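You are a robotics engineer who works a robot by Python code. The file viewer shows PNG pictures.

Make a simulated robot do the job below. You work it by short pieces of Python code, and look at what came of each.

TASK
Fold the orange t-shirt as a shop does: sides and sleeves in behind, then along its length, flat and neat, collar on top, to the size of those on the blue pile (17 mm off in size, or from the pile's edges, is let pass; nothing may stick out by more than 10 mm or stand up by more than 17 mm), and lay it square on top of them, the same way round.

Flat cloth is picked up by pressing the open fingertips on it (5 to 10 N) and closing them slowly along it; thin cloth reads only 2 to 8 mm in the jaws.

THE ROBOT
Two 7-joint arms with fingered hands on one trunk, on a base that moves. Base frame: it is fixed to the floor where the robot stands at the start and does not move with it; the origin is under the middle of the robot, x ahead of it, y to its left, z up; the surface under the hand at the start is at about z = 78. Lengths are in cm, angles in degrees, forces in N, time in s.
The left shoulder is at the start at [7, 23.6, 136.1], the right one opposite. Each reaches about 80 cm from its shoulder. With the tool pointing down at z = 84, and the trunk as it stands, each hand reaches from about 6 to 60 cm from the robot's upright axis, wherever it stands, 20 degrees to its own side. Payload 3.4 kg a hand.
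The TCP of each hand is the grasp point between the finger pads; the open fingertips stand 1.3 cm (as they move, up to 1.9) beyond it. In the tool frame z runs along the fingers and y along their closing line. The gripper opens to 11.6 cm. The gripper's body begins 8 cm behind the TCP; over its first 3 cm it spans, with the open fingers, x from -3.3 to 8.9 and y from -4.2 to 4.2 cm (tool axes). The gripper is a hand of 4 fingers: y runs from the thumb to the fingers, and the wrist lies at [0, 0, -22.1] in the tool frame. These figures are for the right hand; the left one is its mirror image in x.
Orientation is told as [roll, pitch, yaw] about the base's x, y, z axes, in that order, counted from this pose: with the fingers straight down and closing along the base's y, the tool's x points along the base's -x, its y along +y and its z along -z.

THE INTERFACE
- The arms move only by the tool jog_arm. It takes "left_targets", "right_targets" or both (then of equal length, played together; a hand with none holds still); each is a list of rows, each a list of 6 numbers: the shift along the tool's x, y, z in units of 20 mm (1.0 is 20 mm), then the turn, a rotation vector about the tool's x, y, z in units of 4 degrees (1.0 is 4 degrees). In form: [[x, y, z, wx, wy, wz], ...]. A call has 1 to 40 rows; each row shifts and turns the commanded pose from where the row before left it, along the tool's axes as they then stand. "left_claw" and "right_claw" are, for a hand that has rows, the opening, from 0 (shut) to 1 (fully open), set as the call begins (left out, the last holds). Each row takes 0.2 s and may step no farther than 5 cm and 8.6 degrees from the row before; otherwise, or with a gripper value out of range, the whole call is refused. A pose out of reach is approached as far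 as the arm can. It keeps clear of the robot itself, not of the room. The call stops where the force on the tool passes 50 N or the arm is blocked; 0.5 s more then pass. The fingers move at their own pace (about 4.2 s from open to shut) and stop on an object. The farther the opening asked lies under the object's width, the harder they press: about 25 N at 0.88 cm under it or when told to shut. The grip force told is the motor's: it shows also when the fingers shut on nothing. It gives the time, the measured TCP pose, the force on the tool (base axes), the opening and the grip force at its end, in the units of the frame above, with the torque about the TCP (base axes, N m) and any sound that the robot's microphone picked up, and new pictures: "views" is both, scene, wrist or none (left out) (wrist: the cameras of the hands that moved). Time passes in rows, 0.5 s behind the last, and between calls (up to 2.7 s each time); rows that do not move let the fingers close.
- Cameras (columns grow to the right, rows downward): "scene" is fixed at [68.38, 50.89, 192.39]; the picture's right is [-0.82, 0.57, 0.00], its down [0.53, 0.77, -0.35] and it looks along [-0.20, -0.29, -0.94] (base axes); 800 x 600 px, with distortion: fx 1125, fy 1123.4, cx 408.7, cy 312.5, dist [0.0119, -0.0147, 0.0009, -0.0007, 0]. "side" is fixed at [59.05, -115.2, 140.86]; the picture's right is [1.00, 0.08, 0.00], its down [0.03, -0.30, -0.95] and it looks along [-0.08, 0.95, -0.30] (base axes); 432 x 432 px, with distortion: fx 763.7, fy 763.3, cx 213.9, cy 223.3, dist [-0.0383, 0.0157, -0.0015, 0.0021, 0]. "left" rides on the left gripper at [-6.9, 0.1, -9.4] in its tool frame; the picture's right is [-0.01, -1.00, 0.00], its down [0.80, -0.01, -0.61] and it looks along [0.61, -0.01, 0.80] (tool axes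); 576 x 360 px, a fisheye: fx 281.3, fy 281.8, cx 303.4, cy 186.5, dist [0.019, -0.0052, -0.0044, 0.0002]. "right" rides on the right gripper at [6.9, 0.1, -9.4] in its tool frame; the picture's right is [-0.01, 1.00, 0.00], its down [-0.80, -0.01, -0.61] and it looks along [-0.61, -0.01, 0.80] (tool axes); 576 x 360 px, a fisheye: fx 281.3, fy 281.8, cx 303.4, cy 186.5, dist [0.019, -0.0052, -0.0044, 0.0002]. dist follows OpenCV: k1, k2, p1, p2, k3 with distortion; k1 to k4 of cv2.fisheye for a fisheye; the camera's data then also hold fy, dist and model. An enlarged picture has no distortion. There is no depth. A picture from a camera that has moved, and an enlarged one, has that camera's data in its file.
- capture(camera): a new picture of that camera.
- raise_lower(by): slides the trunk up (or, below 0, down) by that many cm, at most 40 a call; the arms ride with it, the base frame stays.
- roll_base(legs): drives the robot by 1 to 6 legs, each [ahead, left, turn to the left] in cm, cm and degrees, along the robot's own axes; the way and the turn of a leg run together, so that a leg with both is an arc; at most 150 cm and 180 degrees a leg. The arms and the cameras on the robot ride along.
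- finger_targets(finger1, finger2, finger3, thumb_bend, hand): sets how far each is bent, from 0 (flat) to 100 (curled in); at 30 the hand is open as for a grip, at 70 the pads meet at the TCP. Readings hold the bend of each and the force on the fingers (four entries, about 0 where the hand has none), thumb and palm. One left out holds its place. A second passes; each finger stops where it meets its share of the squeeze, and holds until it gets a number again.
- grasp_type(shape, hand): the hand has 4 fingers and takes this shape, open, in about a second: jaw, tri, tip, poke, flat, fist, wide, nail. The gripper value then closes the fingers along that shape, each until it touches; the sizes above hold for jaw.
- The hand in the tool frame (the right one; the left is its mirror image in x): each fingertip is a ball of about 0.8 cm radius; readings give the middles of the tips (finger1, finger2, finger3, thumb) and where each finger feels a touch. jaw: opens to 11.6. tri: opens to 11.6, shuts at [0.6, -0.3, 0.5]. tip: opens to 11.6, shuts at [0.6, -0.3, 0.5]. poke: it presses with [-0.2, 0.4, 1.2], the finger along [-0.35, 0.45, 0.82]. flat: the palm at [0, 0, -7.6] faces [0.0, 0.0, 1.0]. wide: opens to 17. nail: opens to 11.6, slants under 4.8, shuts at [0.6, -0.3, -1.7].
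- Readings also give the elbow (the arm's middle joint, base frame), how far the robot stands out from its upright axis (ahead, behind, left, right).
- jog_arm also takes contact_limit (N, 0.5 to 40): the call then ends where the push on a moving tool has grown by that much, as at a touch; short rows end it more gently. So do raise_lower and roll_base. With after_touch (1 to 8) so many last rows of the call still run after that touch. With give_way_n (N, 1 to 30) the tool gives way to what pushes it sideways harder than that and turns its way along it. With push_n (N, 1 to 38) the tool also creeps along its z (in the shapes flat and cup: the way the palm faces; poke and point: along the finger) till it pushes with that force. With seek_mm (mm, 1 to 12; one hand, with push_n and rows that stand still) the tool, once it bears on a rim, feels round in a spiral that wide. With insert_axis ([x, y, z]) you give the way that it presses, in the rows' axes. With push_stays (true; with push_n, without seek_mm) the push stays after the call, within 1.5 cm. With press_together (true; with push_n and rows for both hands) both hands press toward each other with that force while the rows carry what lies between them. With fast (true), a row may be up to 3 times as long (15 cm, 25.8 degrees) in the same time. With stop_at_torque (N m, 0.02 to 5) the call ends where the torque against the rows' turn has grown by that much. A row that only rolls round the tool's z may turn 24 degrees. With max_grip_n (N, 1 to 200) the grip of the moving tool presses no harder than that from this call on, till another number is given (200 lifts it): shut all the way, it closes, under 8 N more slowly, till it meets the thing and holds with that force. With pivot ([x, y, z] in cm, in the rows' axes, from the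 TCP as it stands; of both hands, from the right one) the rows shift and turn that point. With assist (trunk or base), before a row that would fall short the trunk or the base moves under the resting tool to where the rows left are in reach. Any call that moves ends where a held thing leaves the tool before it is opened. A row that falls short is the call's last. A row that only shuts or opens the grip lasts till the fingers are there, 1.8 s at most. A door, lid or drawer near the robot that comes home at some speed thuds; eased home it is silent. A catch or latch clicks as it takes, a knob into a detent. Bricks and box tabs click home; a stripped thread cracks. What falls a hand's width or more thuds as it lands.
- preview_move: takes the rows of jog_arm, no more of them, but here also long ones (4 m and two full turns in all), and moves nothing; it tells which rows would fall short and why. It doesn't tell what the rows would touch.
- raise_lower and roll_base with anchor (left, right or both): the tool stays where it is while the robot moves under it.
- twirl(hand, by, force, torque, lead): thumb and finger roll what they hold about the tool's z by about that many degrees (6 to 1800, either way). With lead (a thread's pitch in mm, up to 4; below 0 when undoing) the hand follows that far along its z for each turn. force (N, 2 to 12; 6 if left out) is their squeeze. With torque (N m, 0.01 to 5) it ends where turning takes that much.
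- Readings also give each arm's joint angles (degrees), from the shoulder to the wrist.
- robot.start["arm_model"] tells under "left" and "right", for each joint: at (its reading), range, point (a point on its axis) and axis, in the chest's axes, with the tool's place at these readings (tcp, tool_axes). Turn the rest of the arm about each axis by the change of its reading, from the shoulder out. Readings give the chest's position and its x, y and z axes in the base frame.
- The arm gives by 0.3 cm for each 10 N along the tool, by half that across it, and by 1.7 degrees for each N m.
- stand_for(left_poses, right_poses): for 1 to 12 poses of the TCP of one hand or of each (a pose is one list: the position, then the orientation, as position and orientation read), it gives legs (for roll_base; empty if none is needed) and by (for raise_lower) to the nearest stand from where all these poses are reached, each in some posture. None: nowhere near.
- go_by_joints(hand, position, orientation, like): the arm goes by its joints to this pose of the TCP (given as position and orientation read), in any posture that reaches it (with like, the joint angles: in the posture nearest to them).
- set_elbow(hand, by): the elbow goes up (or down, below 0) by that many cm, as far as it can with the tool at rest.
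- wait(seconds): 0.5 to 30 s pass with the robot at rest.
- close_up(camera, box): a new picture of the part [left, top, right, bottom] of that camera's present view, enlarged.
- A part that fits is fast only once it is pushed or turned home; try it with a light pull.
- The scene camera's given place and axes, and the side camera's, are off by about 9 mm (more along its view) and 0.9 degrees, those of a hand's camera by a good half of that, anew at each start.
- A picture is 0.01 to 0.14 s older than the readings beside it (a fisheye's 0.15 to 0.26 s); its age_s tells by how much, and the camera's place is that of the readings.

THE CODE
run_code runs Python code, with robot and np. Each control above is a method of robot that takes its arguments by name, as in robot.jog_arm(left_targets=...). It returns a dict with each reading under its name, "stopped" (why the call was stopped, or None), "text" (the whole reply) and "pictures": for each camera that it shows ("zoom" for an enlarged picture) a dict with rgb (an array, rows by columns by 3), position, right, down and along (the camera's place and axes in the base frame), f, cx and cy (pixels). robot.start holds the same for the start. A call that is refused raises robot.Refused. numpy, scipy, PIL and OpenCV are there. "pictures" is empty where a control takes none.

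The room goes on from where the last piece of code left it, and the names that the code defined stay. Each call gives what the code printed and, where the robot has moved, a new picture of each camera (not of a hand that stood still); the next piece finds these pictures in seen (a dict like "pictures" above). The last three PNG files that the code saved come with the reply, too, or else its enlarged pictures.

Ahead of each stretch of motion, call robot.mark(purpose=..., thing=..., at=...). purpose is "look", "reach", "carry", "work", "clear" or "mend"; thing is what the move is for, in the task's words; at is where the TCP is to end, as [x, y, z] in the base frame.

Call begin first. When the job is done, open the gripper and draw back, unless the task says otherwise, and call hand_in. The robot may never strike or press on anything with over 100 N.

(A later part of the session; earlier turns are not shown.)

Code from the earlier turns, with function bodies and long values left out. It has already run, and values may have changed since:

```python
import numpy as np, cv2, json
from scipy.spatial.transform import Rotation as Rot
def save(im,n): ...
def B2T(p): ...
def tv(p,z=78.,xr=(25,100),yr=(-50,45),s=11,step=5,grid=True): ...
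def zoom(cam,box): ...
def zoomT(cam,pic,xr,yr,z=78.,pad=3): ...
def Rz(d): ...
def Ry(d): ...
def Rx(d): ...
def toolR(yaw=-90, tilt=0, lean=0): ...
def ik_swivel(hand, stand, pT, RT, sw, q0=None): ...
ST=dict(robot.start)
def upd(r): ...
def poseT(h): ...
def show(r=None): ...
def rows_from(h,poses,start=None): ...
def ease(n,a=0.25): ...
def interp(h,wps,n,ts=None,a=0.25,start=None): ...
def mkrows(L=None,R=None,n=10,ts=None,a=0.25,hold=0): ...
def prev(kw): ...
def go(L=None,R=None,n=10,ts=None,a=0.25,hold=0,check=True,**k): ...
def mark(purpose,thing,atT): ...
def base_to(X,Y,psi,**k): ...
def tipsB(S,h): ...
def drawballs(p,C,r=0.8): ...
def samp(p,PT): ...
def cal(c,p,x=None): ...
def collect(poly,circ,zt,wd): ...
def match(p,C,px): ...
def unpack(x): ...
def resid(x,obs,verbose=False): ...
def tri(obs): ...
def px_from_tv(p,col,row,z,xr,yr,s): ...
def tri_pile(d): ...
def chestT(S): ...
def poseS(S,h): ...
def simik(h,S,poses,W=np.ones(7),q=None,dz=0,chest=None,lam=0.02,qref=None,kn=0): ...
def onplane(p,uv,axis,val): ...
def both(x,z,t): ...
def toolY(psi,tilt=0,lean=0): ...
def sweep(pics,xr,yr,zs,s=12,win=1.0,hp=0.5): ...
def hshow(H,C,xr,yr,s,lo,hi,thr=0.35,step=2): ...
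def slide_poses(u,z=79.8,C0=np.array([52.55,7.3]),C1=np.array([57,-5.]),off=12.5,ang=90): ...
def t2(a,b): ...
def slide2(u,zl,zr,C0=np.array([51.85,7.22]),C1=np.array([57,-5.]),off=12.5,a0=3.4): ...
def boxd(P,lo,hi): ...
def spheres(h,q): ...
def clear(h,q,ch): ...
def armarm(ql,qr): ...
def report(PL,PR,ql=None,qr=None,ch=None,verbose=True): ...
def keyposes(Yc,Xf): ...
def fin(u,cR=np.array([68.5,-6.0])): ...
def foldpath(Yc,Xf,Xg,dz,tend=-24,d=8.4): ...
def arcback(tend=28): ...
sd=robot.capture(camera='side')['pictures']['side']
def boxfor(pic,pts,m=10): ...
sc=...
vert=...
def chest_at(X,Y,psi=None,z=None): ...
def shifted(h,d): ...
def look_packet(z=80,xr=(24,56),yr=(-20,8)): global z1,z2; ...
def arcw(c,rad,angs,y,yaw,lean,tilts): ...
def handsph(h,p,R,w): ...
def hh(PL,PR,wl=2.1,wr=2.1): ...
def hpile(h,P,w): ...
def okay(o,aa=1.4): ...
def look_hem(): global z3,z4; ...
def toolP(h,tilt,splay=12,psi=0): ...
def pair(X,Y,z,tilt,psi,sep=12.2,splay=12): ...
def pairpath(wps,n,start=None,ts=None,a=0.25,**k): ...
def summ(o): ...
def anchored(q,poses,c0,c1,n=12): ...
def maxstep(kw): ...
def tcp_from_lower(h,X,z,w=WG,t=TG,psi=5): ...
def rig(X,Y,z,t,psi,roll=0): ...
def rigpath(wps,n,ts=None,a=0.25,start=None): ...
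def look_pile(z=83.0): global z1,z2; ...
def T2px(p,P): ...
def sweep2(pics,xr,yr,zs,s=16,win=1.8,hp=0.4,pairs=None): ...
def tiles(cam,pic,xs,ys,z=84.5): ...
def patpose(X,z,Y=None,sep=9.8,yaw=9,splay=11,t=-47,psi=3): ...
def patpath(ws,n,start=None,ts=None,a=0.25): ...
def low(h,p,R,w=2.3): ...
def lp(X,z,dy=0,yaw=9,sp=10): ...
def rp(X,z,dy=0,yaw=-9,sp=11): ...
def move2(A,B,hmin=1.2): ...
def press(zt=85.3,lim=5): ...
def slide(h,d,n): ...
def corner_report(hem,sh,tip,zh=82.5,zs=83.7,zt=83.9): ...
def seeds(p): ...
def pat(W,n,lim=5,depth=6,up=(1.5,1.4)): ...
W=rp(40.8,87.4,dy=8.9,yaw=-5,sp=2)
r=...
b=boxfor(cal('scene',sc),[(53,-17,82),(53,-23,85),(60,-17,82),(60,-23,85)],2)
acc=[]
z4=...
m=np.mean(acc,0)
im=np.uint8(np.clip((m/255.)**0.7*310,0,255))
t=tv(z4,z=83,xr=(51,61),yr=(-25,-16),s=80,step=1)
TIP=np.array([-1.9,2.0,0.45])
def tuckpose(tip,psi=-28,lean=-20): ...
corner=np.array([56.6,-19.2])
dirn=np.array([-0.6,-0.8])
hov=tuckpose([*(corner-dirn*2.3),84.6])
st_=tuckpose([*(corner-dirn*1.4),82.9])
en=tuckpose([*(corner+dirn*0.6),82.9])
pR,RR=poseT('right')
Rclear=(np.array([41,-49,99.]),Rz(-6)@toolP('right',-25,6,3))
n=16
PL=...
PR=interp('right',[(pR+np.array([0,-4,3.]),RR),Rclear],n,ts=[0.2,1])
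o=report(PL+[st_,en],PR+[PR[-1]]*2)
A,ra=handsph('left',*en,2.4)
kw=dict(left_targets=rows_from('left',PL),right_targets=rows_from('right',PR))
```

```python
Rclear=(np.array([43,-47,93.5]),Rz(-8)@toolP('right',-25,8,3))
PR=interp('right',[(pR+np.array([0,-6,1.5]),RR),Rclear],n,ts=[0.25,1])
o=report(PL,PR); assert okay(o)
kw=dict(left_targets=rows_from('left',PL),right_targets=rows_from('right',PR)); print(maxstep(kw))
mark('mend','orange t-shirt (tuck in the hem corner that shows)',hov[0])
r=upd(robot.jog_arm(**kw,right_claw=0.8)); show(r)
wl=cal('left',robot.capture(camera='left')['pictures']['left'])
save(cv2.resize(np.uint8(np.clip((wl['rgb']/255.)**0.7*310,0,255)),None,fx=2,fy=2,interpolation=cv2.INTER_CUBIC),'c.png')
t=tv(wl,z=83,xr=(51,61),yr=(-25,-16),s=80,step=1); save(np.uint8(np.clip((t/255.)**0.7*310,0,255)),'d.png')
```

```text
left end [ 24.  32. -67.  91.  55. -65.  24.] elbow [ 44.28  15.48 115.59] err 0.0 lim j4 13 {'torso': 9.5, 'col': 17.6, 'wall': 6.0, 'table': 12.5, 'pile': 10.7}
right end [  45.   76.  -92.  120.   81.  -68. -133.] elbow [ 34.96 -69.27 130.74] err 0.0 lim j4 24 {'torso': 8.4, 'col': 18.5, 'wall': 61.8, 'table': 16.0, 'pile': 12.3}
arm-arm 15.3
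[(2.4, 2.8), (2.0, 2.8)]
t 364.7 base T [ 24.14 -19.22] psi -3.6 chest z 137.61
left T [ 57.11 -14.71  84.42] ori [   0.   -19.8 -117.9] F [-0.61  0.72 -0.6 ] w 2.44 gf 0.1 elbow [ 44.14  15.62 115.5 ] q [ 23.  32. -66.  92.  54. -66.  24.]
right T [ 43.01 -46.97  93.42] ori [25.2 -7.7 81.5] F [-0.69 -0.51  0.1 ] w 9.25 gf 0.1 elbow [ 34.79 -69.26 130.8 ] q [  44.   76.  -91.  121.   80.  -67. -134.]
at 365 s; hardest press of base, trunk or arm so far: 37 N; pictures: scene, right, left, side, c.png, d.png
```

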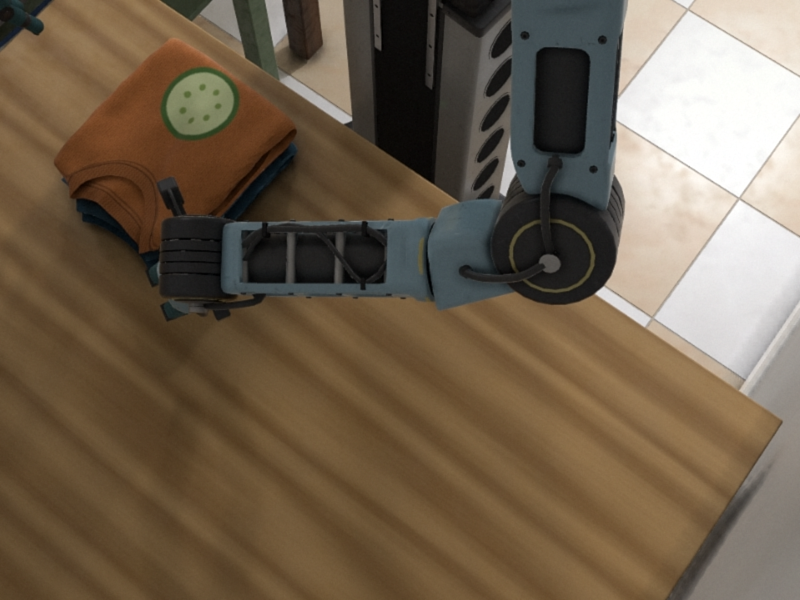

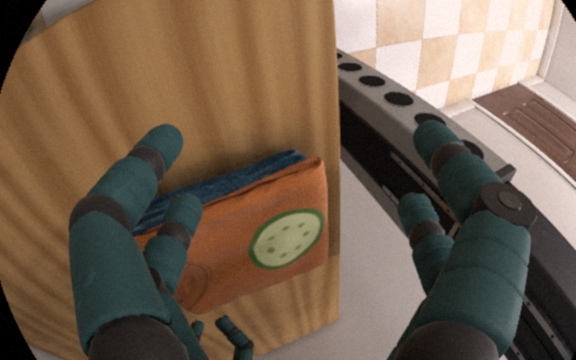

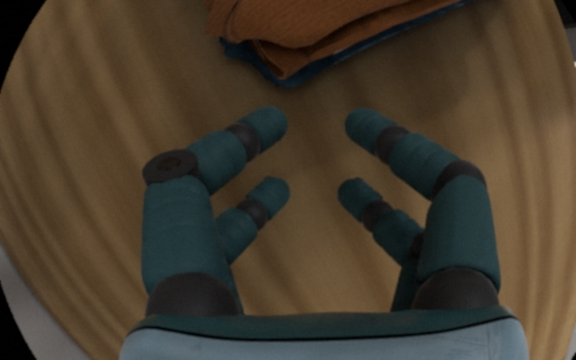

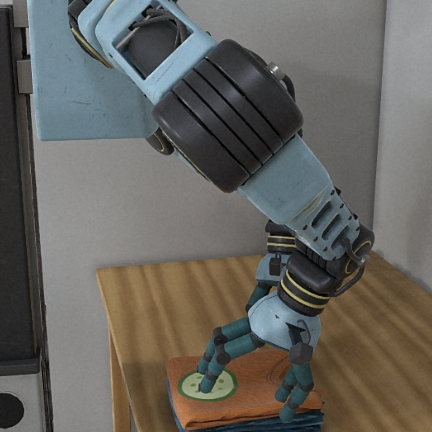

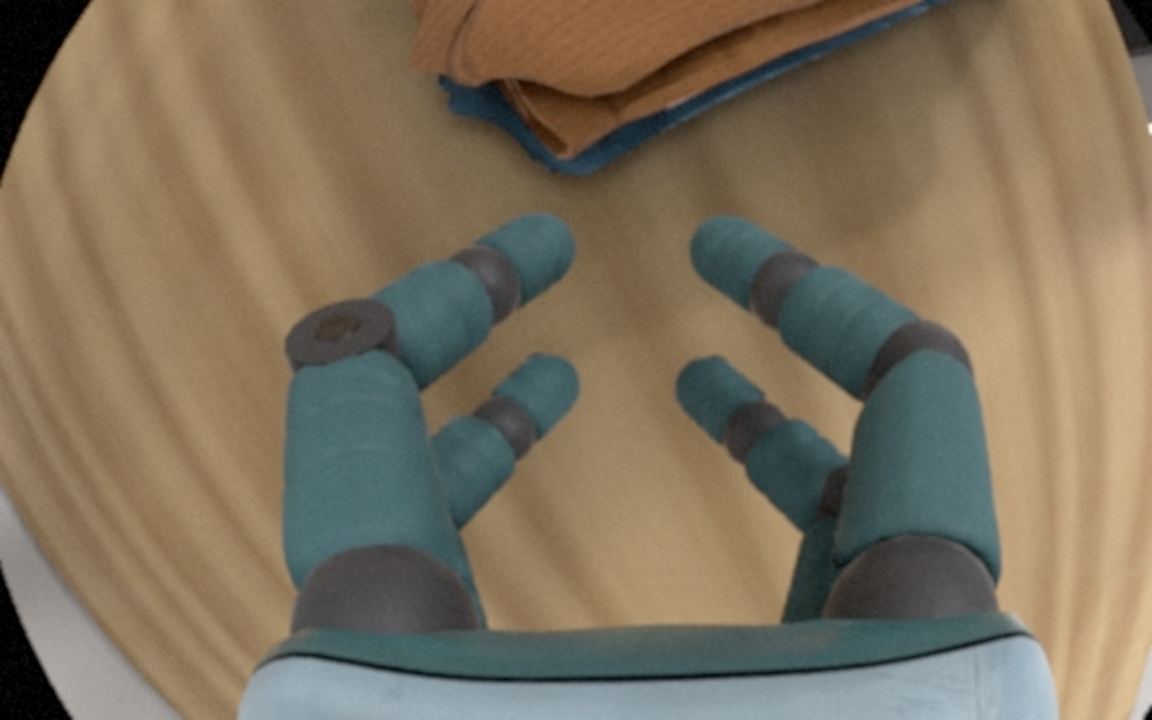

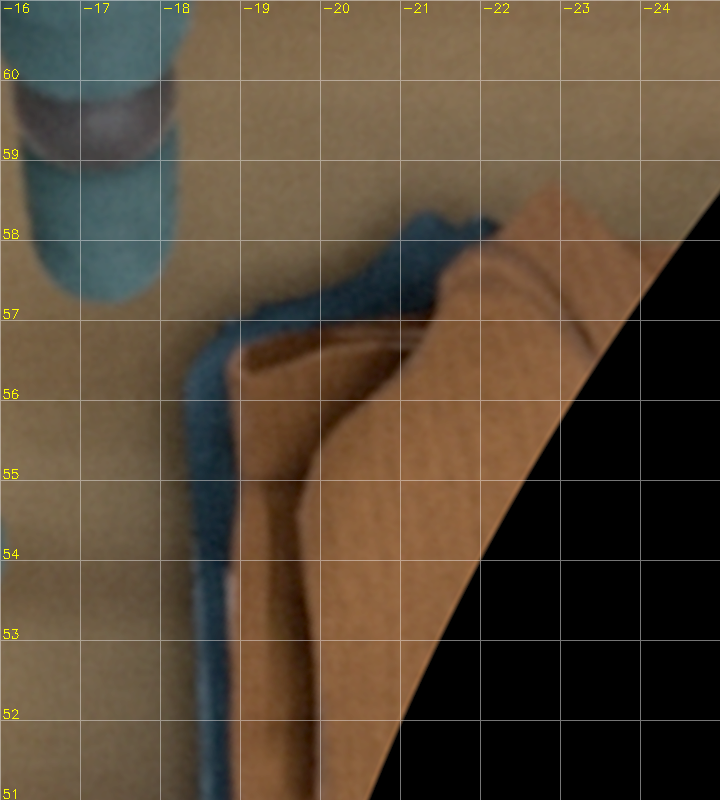

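```python
print(tri([(z4,(675/1.5,552/1.5)),(wl,(566/2,159/2))]), tri([(z4,(281/1.5,493/1.5)),(wl,(414/2,68/2))]))
corner=np.array([56.6,-19.0]); dirn=np.array([-0.62,-0.785])
st_=tuckpose([*(corner-dirn*1.35),82.9]); en=tuckpose([*(corner+dirn*0.7),82.85])
mark('mend','orange t-shirt (tuck in the hem corner that shows)',en[0])
P=[((poseT('left')[0]+st_[0])/2+np.array([0,0,-0.2]),st_[1]),st_]+[(st_[0]+(en[0]-st_[0])*f,en[1]) for f in (0.2,0.4,0.6,0.8,0.93,1.0)]
r=upd(robot.jog_arm(left_targets=rows_from('left',P),contact_limit=5)); show(r); print(r['left_finger forces'])
def wview(name='c.png',name2='d.png'):
    global wl
    acc=[]
    for i in range(4):
        wl=cal('left',robot.capture(camera='left')['pictures']['left']); acc.append(wl['rgb'].astype(float))
    wl['rgb']=np.uint8(np.mean(acc,0))
    save(cv2.resize(np.uint8(np.clip((wl['rgb'][:240,130:470]/255.)**0.7*330,0,255)),None,fx=3,fy=3,interpolation=cv2.INTER_CUBIC),name)
    t=tv(wl,z=83,xr=(51,61),yr=(-25,-16),s=80,step=1); save(np.uint8(np.clip((t/255.)**0.7*330,0,255)),name2)
wview()
```

```text
(array([ 56.62, -18.97,  82.42]), [0.13, 0.13]) (array([ 58.83, -23.15,  82.06]), [0.04, 0.04])
t 366.9 base T [ 24.14 -19.22] psi -3.6 chest z 137.61
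left T [ 55.38 -16.87  82.64] ori [  -0.3  -20.2 -117.8] F [0.42 1.97 0.  ] w 2.44 gf 0.0 elbow [ 43.59  13.91 114.4 ] q [ 22.  28. -68.  89.  51. -64.  26.]
right T [ 43.01 -46.97  93.41] ori [25.2 -7.7 81.5] F [-0.37 -0.51  0.3 ] w 9.25 gf 0.0 elbow [ 34.79 -69.26 130.8 ] q [  44.   76.  -91.  121.   80.  -67. -134.]
[1.8, 0.1, 0.1, 0.0, 0.0, 0.0]
at 367 s; hardest press of base, trunk or arm so far: 37 N; pictures: scene, left, side, c.png, d.png
```

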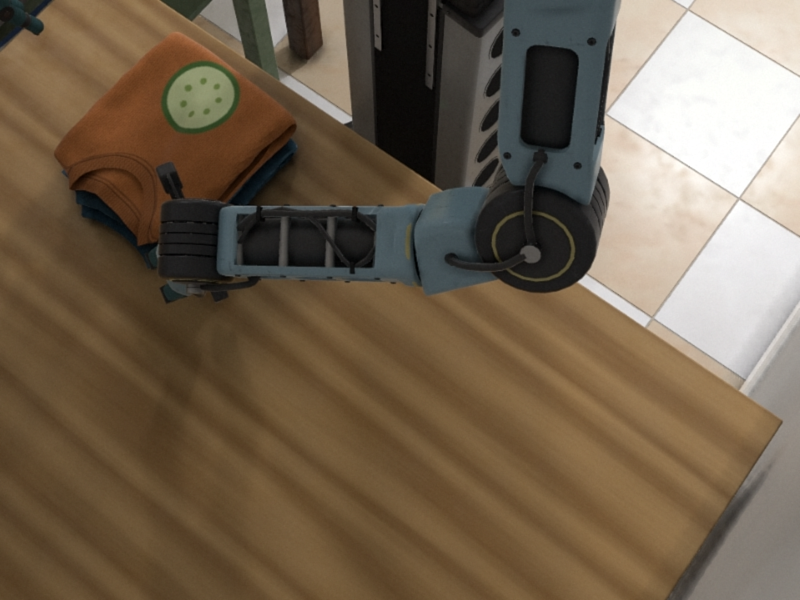

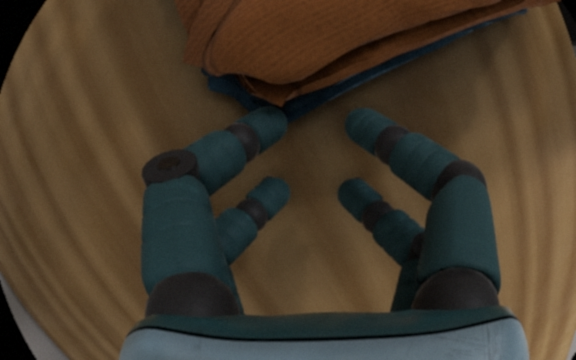

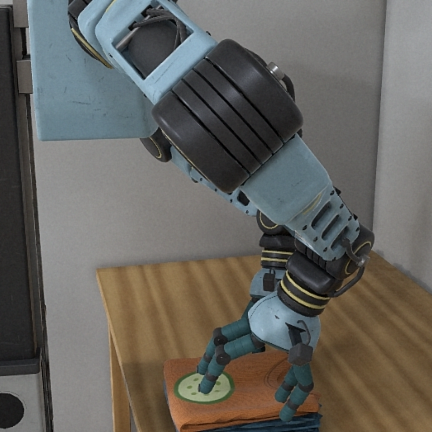

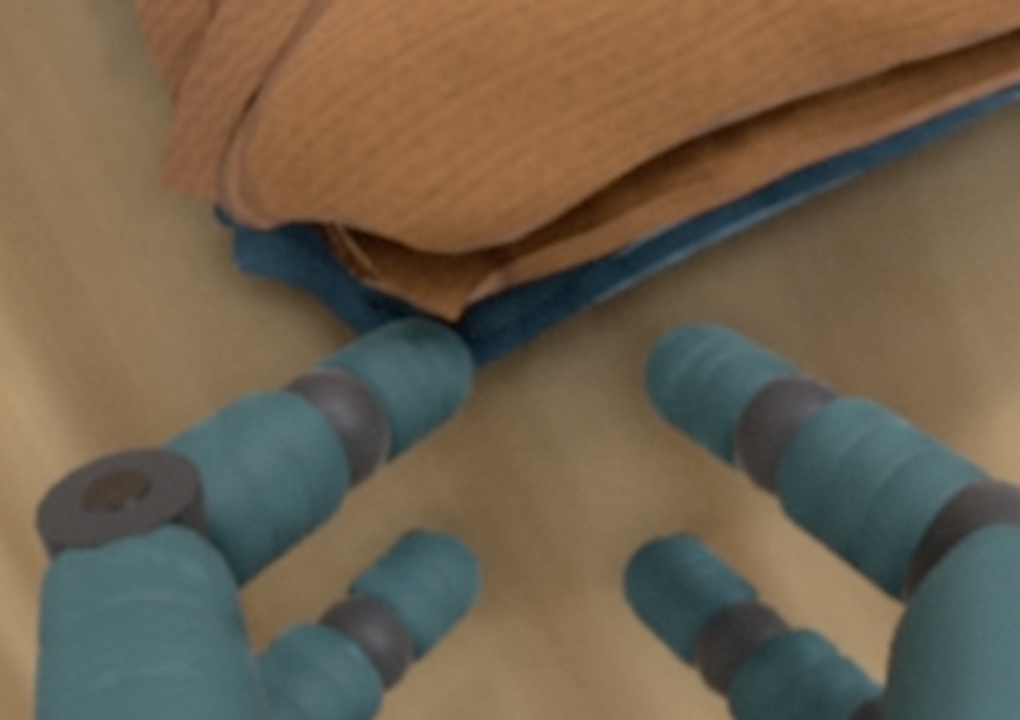

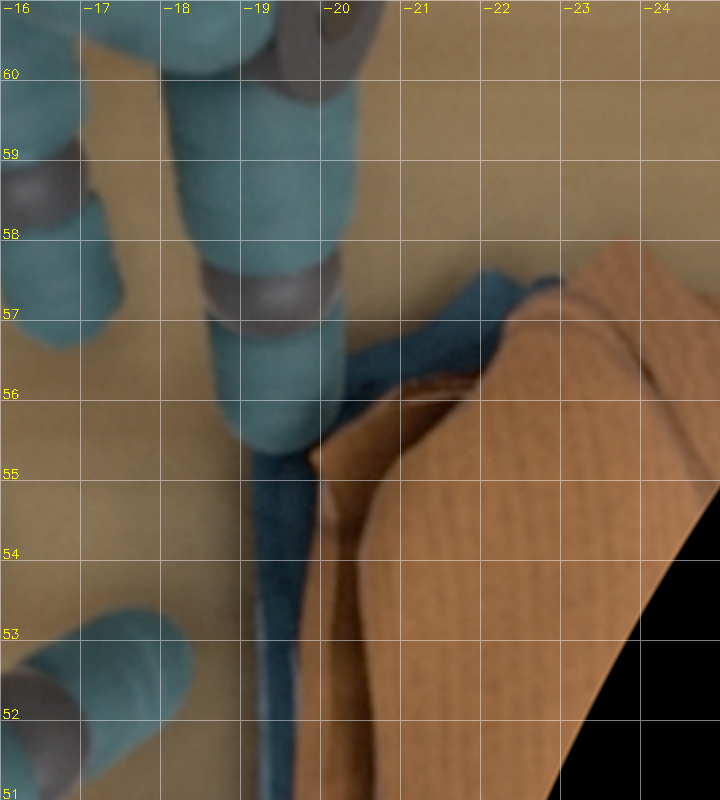

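```python
p,R=poseT('left'); d3=np.r_[-dirn,0]
P=[(p+d3*0.35+[0,0,0.1],R),(p+d3*0.8+[0,0,0.45],R),(p+d3*1.0+[0,0,0.7],R)]
mark('mend','orange t-shirt (tuck in the hem corner that shows)',P[-1][0])
r=upd(robot.jog_arm(left_targets=rows_from('left',P))); show(r); print(r['left_finger forces'])
wview()
```

```text
t 368.0 base T [ 24.14 -19.22] psi -3.6 chest z 137.61
left T [ 55.93 -16.14  83.25] ori [  -0.3  -20.2 -117.9] F [-0.74  0.97 -0.6 ] w 2.44 gf 0.1 elbow [ 43.77  14.48 114.8 ] q [ 22.  29. -67.  90.  52. -64.  25.]
right T [ 43.   -46.99  93.4 ] ori [25.2 -7.7 81.5] F [-0.78 -0.48 -0.1 ] w 9.25 gf 0.1 elbow [ 34.79 -69.26 130.8 ] q [  44.   76.  -91.  121.   80.  -67. -134.]
[0.0, 0.0, 0.0, 0.0, 0.0, 0.0]
at 368 s; hardest press of base, trunk or arm so far: 37 N; pictures: scene, left, side, c.png, d.png
```

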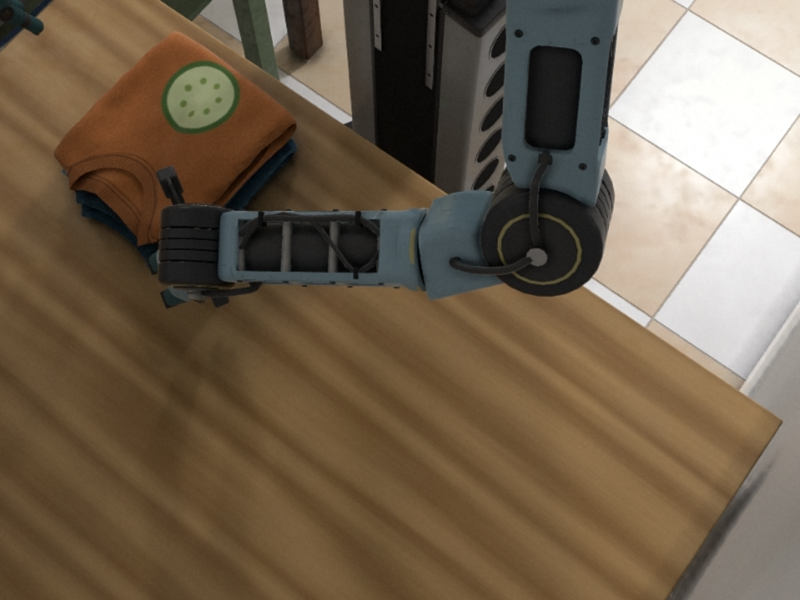

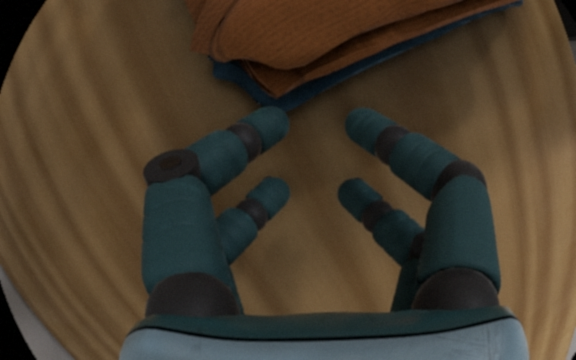

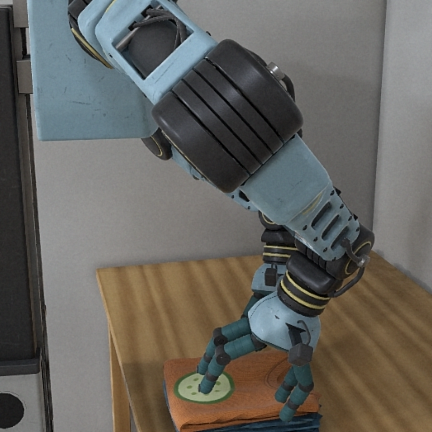

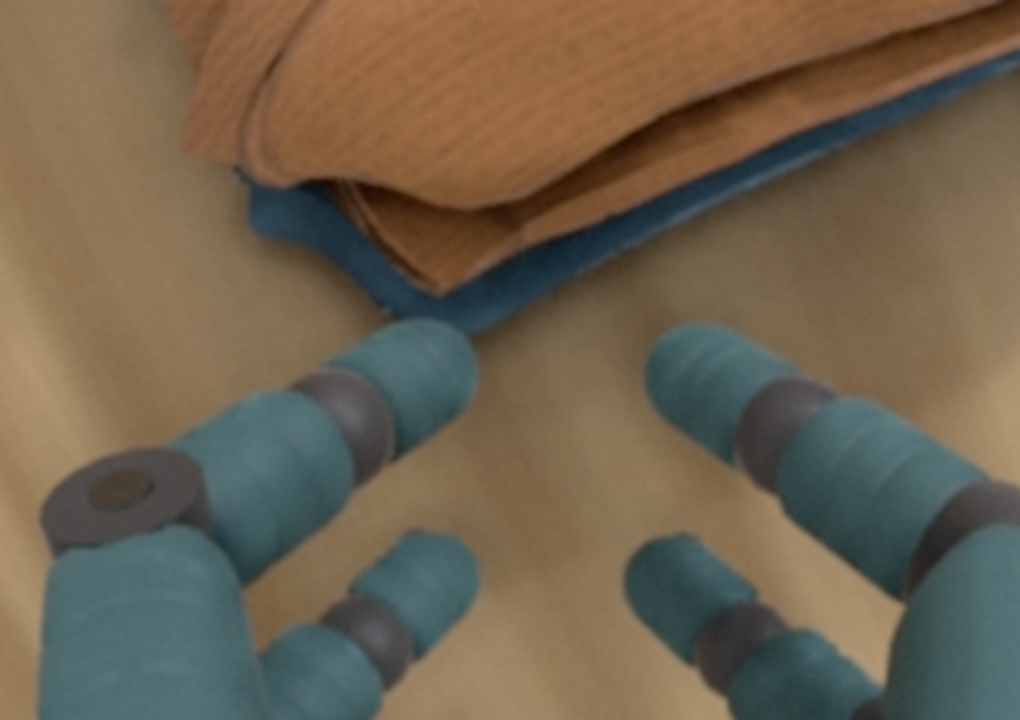

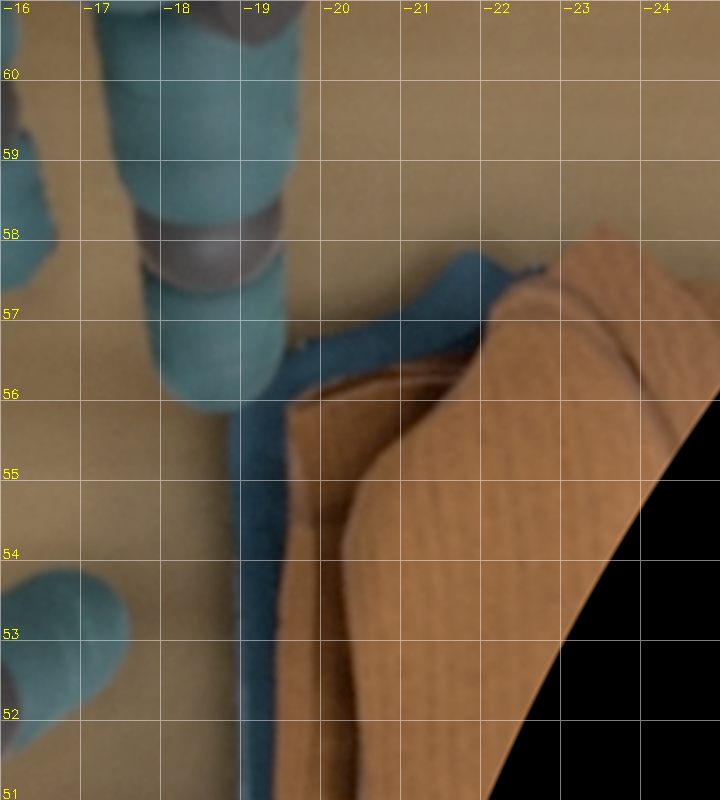

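```python
W=[tuckpose((56.7,-19.2,84.15),-32),tuckpose((56.35,-20.05,84.05),-36),tuckpose((56.15,-20.3,83.45),-38),tuckpose((55.9,-20.52,83.35),-38),tuckpose((55.62,-20.78,83.4),-38),
   tuckpose((55.42,-20.97,83.8),-38),tuckpose((55.28,-21.1,84.3),-38),tuckpose((55.2,-21.2,84.85),-38),tuckpose((55.15,-21.25,85.3),-38)]
o=report(W,[poseT('right')]*len(W)); assert okay(o)
kw=dict(left_targets=rows_from('left',W)); print(maxstep(kw))
mark('mend','orange t-shirt (open the curled left shoulder)',W[-1][0])
r=upd(robot.jog_arm(**kw,contact_limit=4)); show(r); print(r['left_finger forces'])
wview()
```

```text
left end [ 25.  26. -70.  91.  53. -69.  20.] elbow [ 44.99  12.78 114.9 ] err 0.0 lim j6 46 {'torso': 8.5, 'col': 17.1, 'wall': 21.1, 'table': 11.3, 'pile': 8.2}
right end [  44.   75.  -91.  120.   81.  -68. -134.] elbow [ 34.89 -69.47 130.54] err 0.0 lim j4 24 {'torso': 14.6, 'col': 20.7, 'wall': 85.3, 'table': 21.1, 'pile': 20.1}
arm-arm 22.1
[(0.8, 4.0)]
t 370.7 base T [ 24.14 -19.22] psi -3.6 chest z 137.61
left T [ 54.75 -18.48  85.08] ori [   0.1  -19.9 -127.9] F [-0.55  1.23 -1.3 ] w 2.44 gf 0.0 elbow [ 44.9   13.07 114.7 ] q [ 25.  26. -70.  91.  52. -70.  21.]
right T [ 43.   -46.99  93.4 ] ori [25.2 -7.7 81.5] F [-0.56 -0.45  0.2 ] w 9.25 gf 0.0 elbow [ 34.79 -69.26 130.8 ] q [  44.   76.  -91.  121.   80.  -67. -134.]
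[0.1, 0.1, 0.0, 0.0, 0.0, 0.0]
at 371 s; hardest press of base, trunk or arm so far: 37 N; pictures: scene, left, side, c.png, d.png
```

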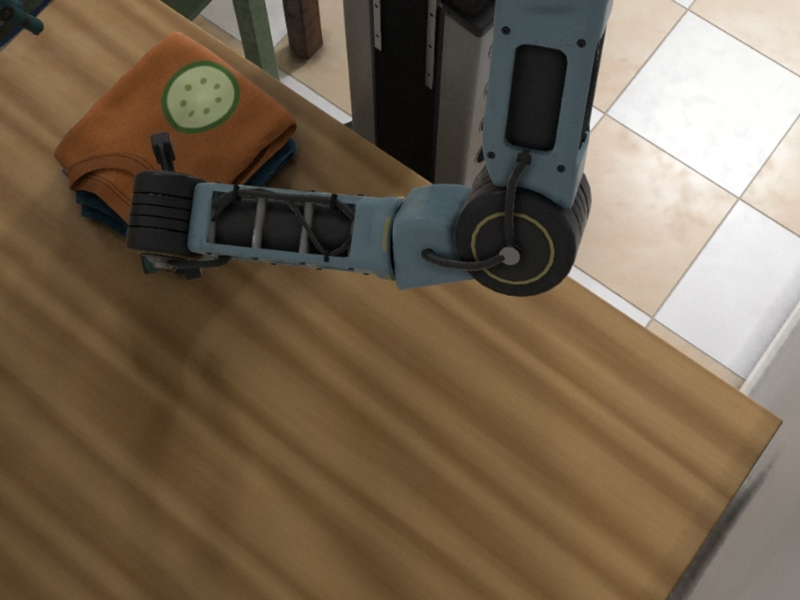

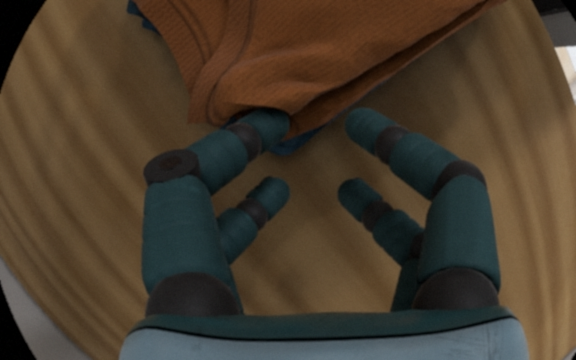

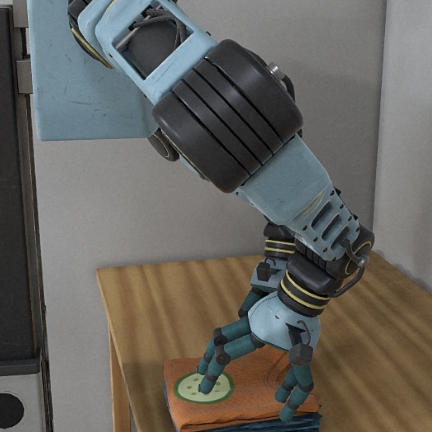

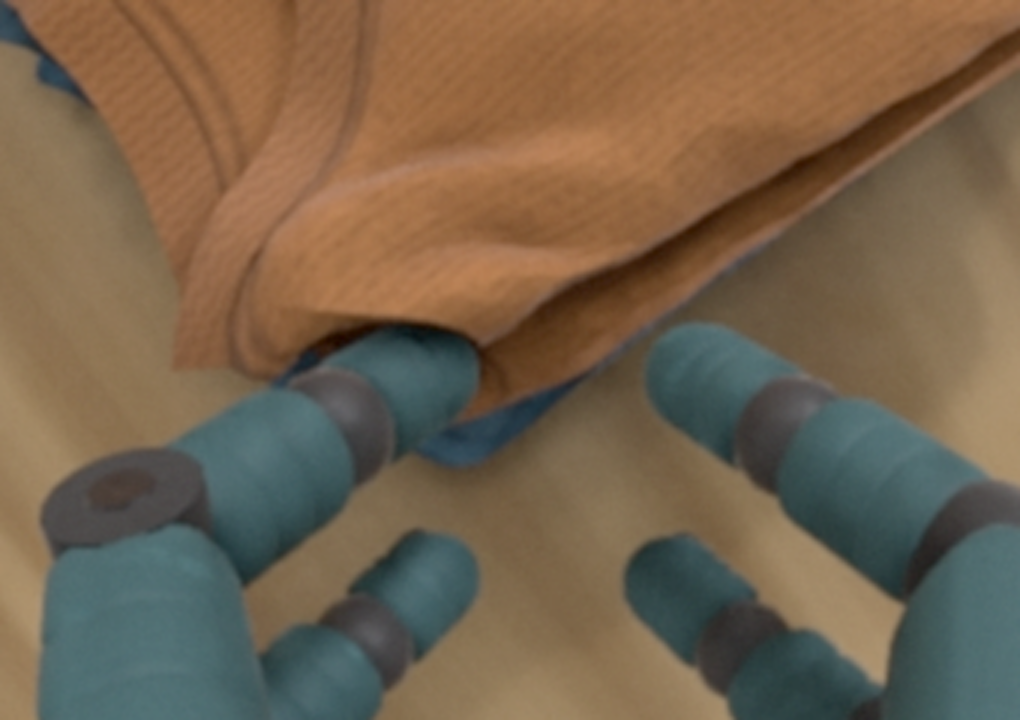

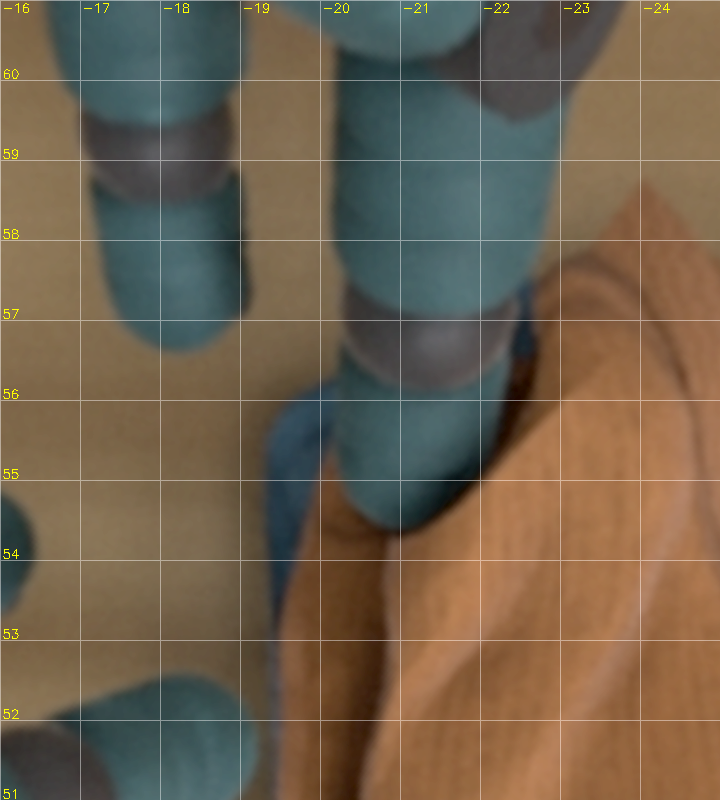

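```python
b=boxfor(cal('side',sd),[(48,-17,81),(48,-25,81),(61,-17,90),(61,-25,90)],2); z5=cal('side',zoom('side',b))
save(cv2.resize(np.uint8(np.clip((z5['rgb']/255.)**0.8*300,0,255)),None,fx=2,fy=2,interpolation=cv2.INTER_CUBIC),'b.png')
z7=robot.close_up(camera='right',box=[150,260,290,360])['pictures']['zoom']; save(np.uint8(np.clip((z7['rgb']/255.)**0.8*300,0,255)),'a.png')
z8=robot.close_up(camera='left',box=[180,50,360,170])['pictures']['zoom']; save(cv2.resize(np.uint8(np.clip((z8['rgb']/255.)**0.6*340,0,255)),None,fx=1.8,fy=1.8,interpolation=cv2.INTER_CUBIC),'c.png')
```

```text
at 371 s; hardest press of base, trunk or arm so far: 37 N; pictures: b.png, a.png, c.png
```

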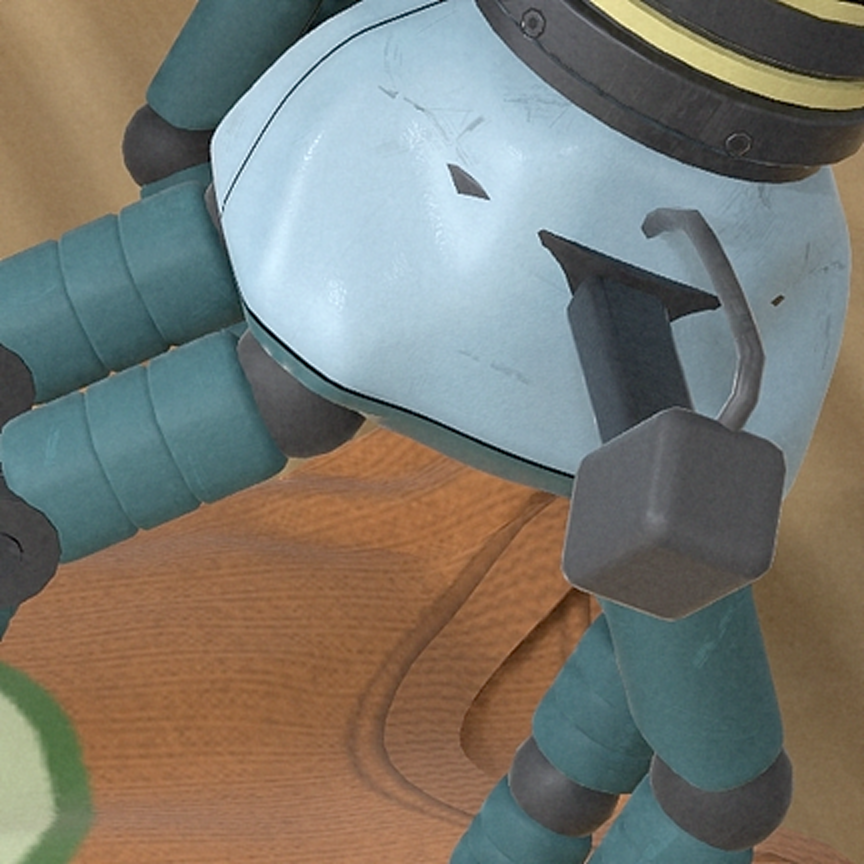

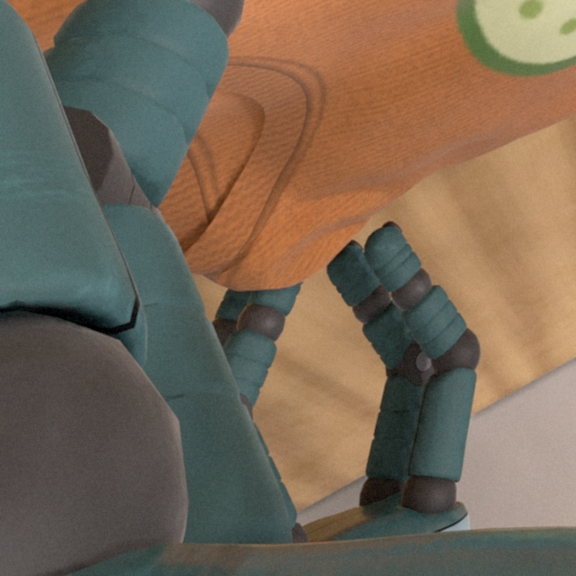

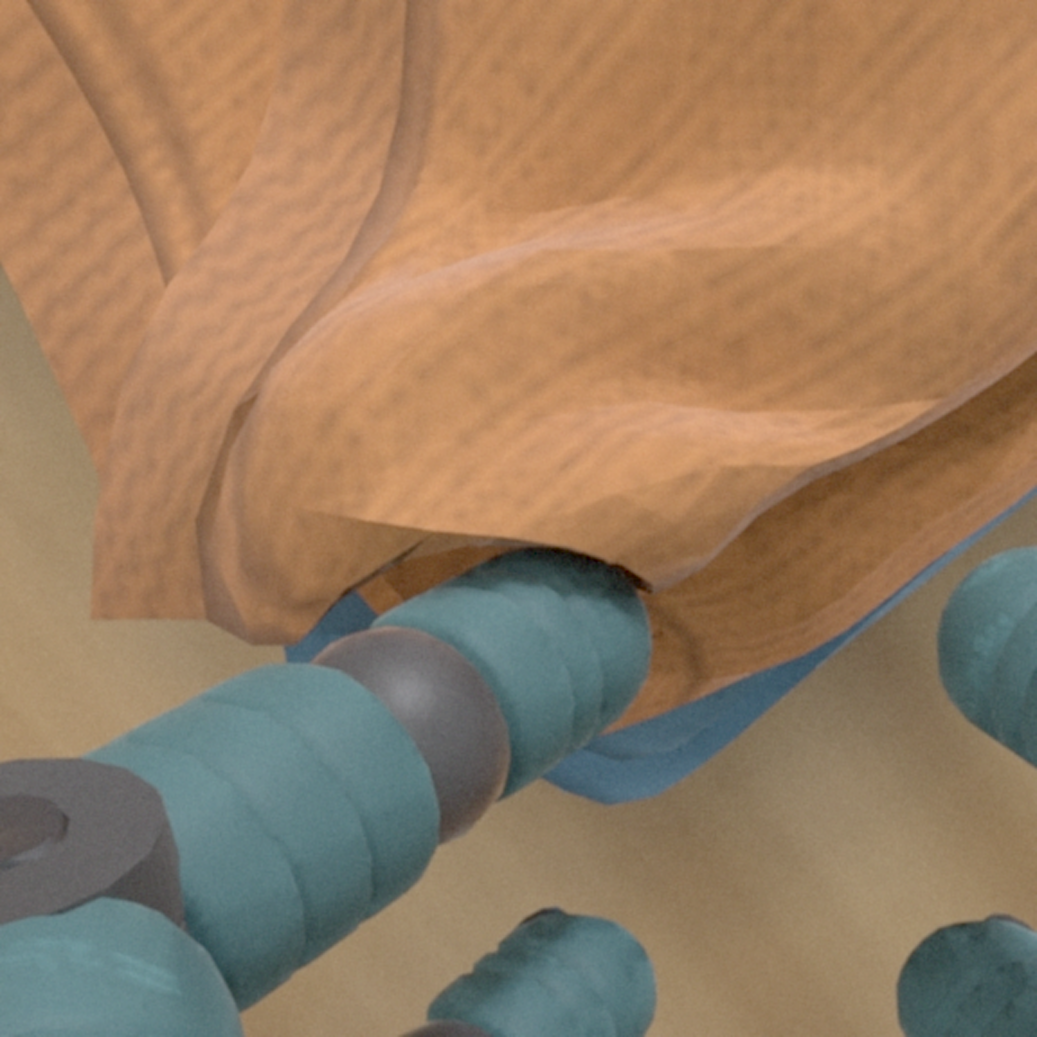

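```python
W=[tuckpose(t,-38) for t in ((55.4,-21.0,85.7),(55.8,-20.6,86.0),(56.3,-20.05,86.15),(56.9,-19.4,86.1),(57.5,-18.7,85.9),(57.9,-18.2,85.7))]
mark('mend','orange t-shirt (open the curled left shoulder)',W[-1][0])
r=upd(robot.jog_arm(left_targets=rows_from('left',W))); show(r)
wview()
z8=robot.close_up(camera='left',box=[170,0,350,130])['pictures']['zoom']; save(cv2.resize(np.uint8(np.clip((z8['rgb']/255.)**0.6*340,0,255)),None,fx=1.8,fy=1.8,interpolation=cv2.INTER_CUBIC),'c.png')
```

```text
t 372.4 base T [ 24.14 -19.22] psi -3.6 chest z 137.62
left T [ 57.5  -15.51  85.48] ori [   0.1  -20.  -128.4] F [-0.67  0.85 -1.1 ] w 2.44 gf 0.0 elbow [ 45.8   14.57 115.9 ] q [ 28.  30. -68.  90.  57. -70.  15.]
right T [ 43.   -46.98  93.41] ori [25.2 -7.7 81.5] F [-0.69 -0.51  0.  ] w 9.25 gf 0.1 elbow [ 34.79 -69.26 130.8 ] q [  44.   76.  -92.  121.   80.  -67. -134.]
at 372 s; hardest press of base, trunk or arm so far: 37 N; pictures: scene, left, side, d.png, c.png
```

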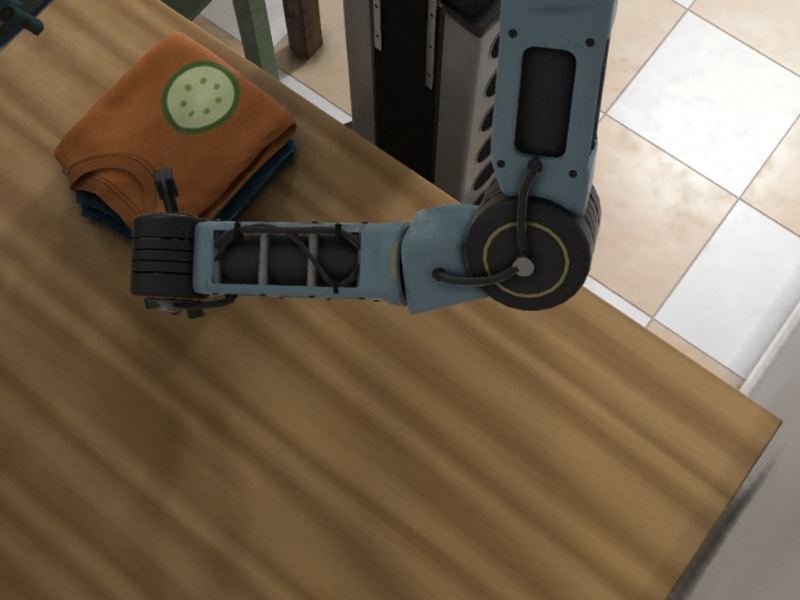

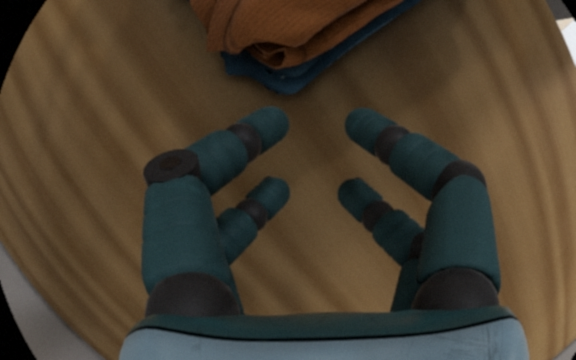

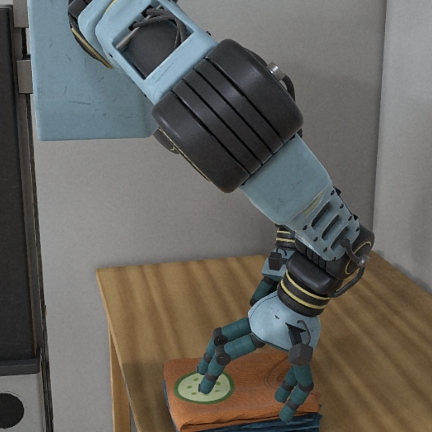

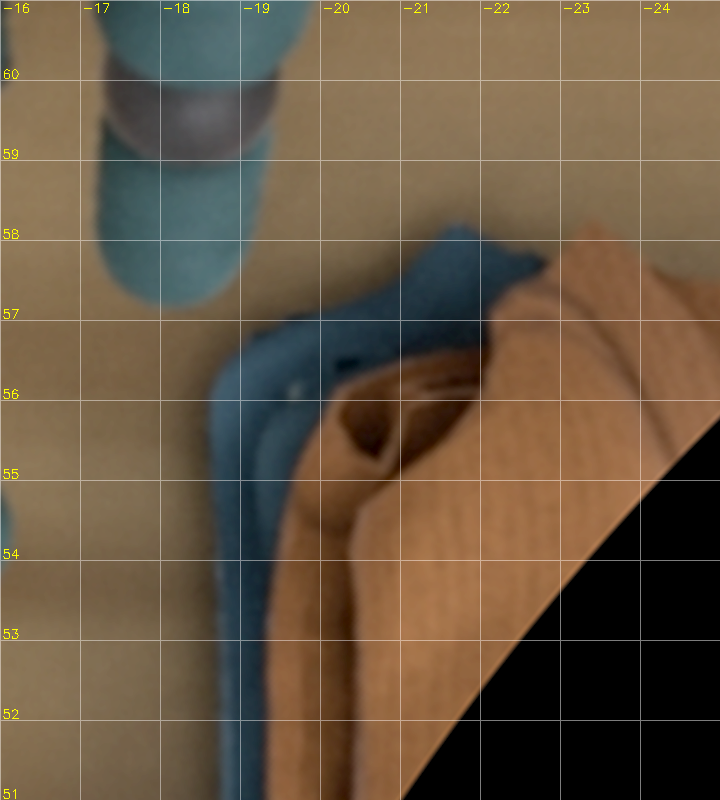

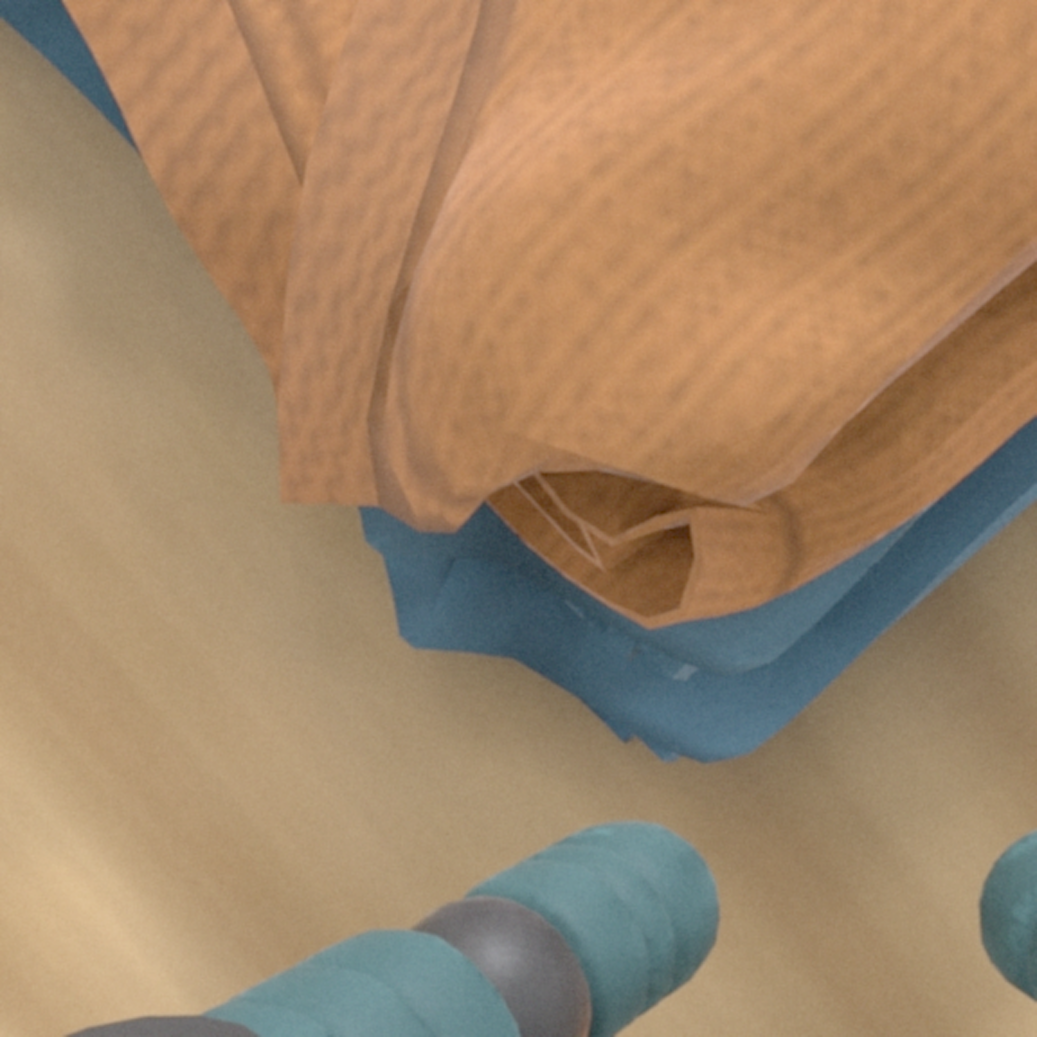

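```python
z7=robot.close_up(camera='right',box=[160,250,300,350])['pictures']['zoom']
z7c=cal('right',z7); z8c=cal('left',z8)
save(cv2.resize(np.uint8(np.clip((z7['rgb']/255.)**0.8*300,0,255)),None,fx=1.8,fy=1.8,interpolation=cv2.INTER_CUBIC),'a.png')
t=tv(z8c,z=83.5,xr=(51,60),yr=(-25,-17),s=100,step=1); save(np.uint8(np.clip((t/255.)**0.6*340,0,255)),'d.png')
print(B2T(np.array(z8c['position'])),B2T(np.array(z7c['position'])))
H,C=sweep2([z7c,z8c],(50,59),(-27,-19),np.arange(82.5,86.5,0.1),s=40,win=1.4,hp=0.3)
save(hshow(H,C,(50,59),(-27,-19),40,81.55,86,thr=0.2,step=1),'h.png')
```

```text
[ 55.84 -18.14  97.53] [ 45.31 -55.3  100.77]
at 372 s; hardest press of base, trunk or arm so far: 37 N; pictures: a.png, d.png, h.png
```

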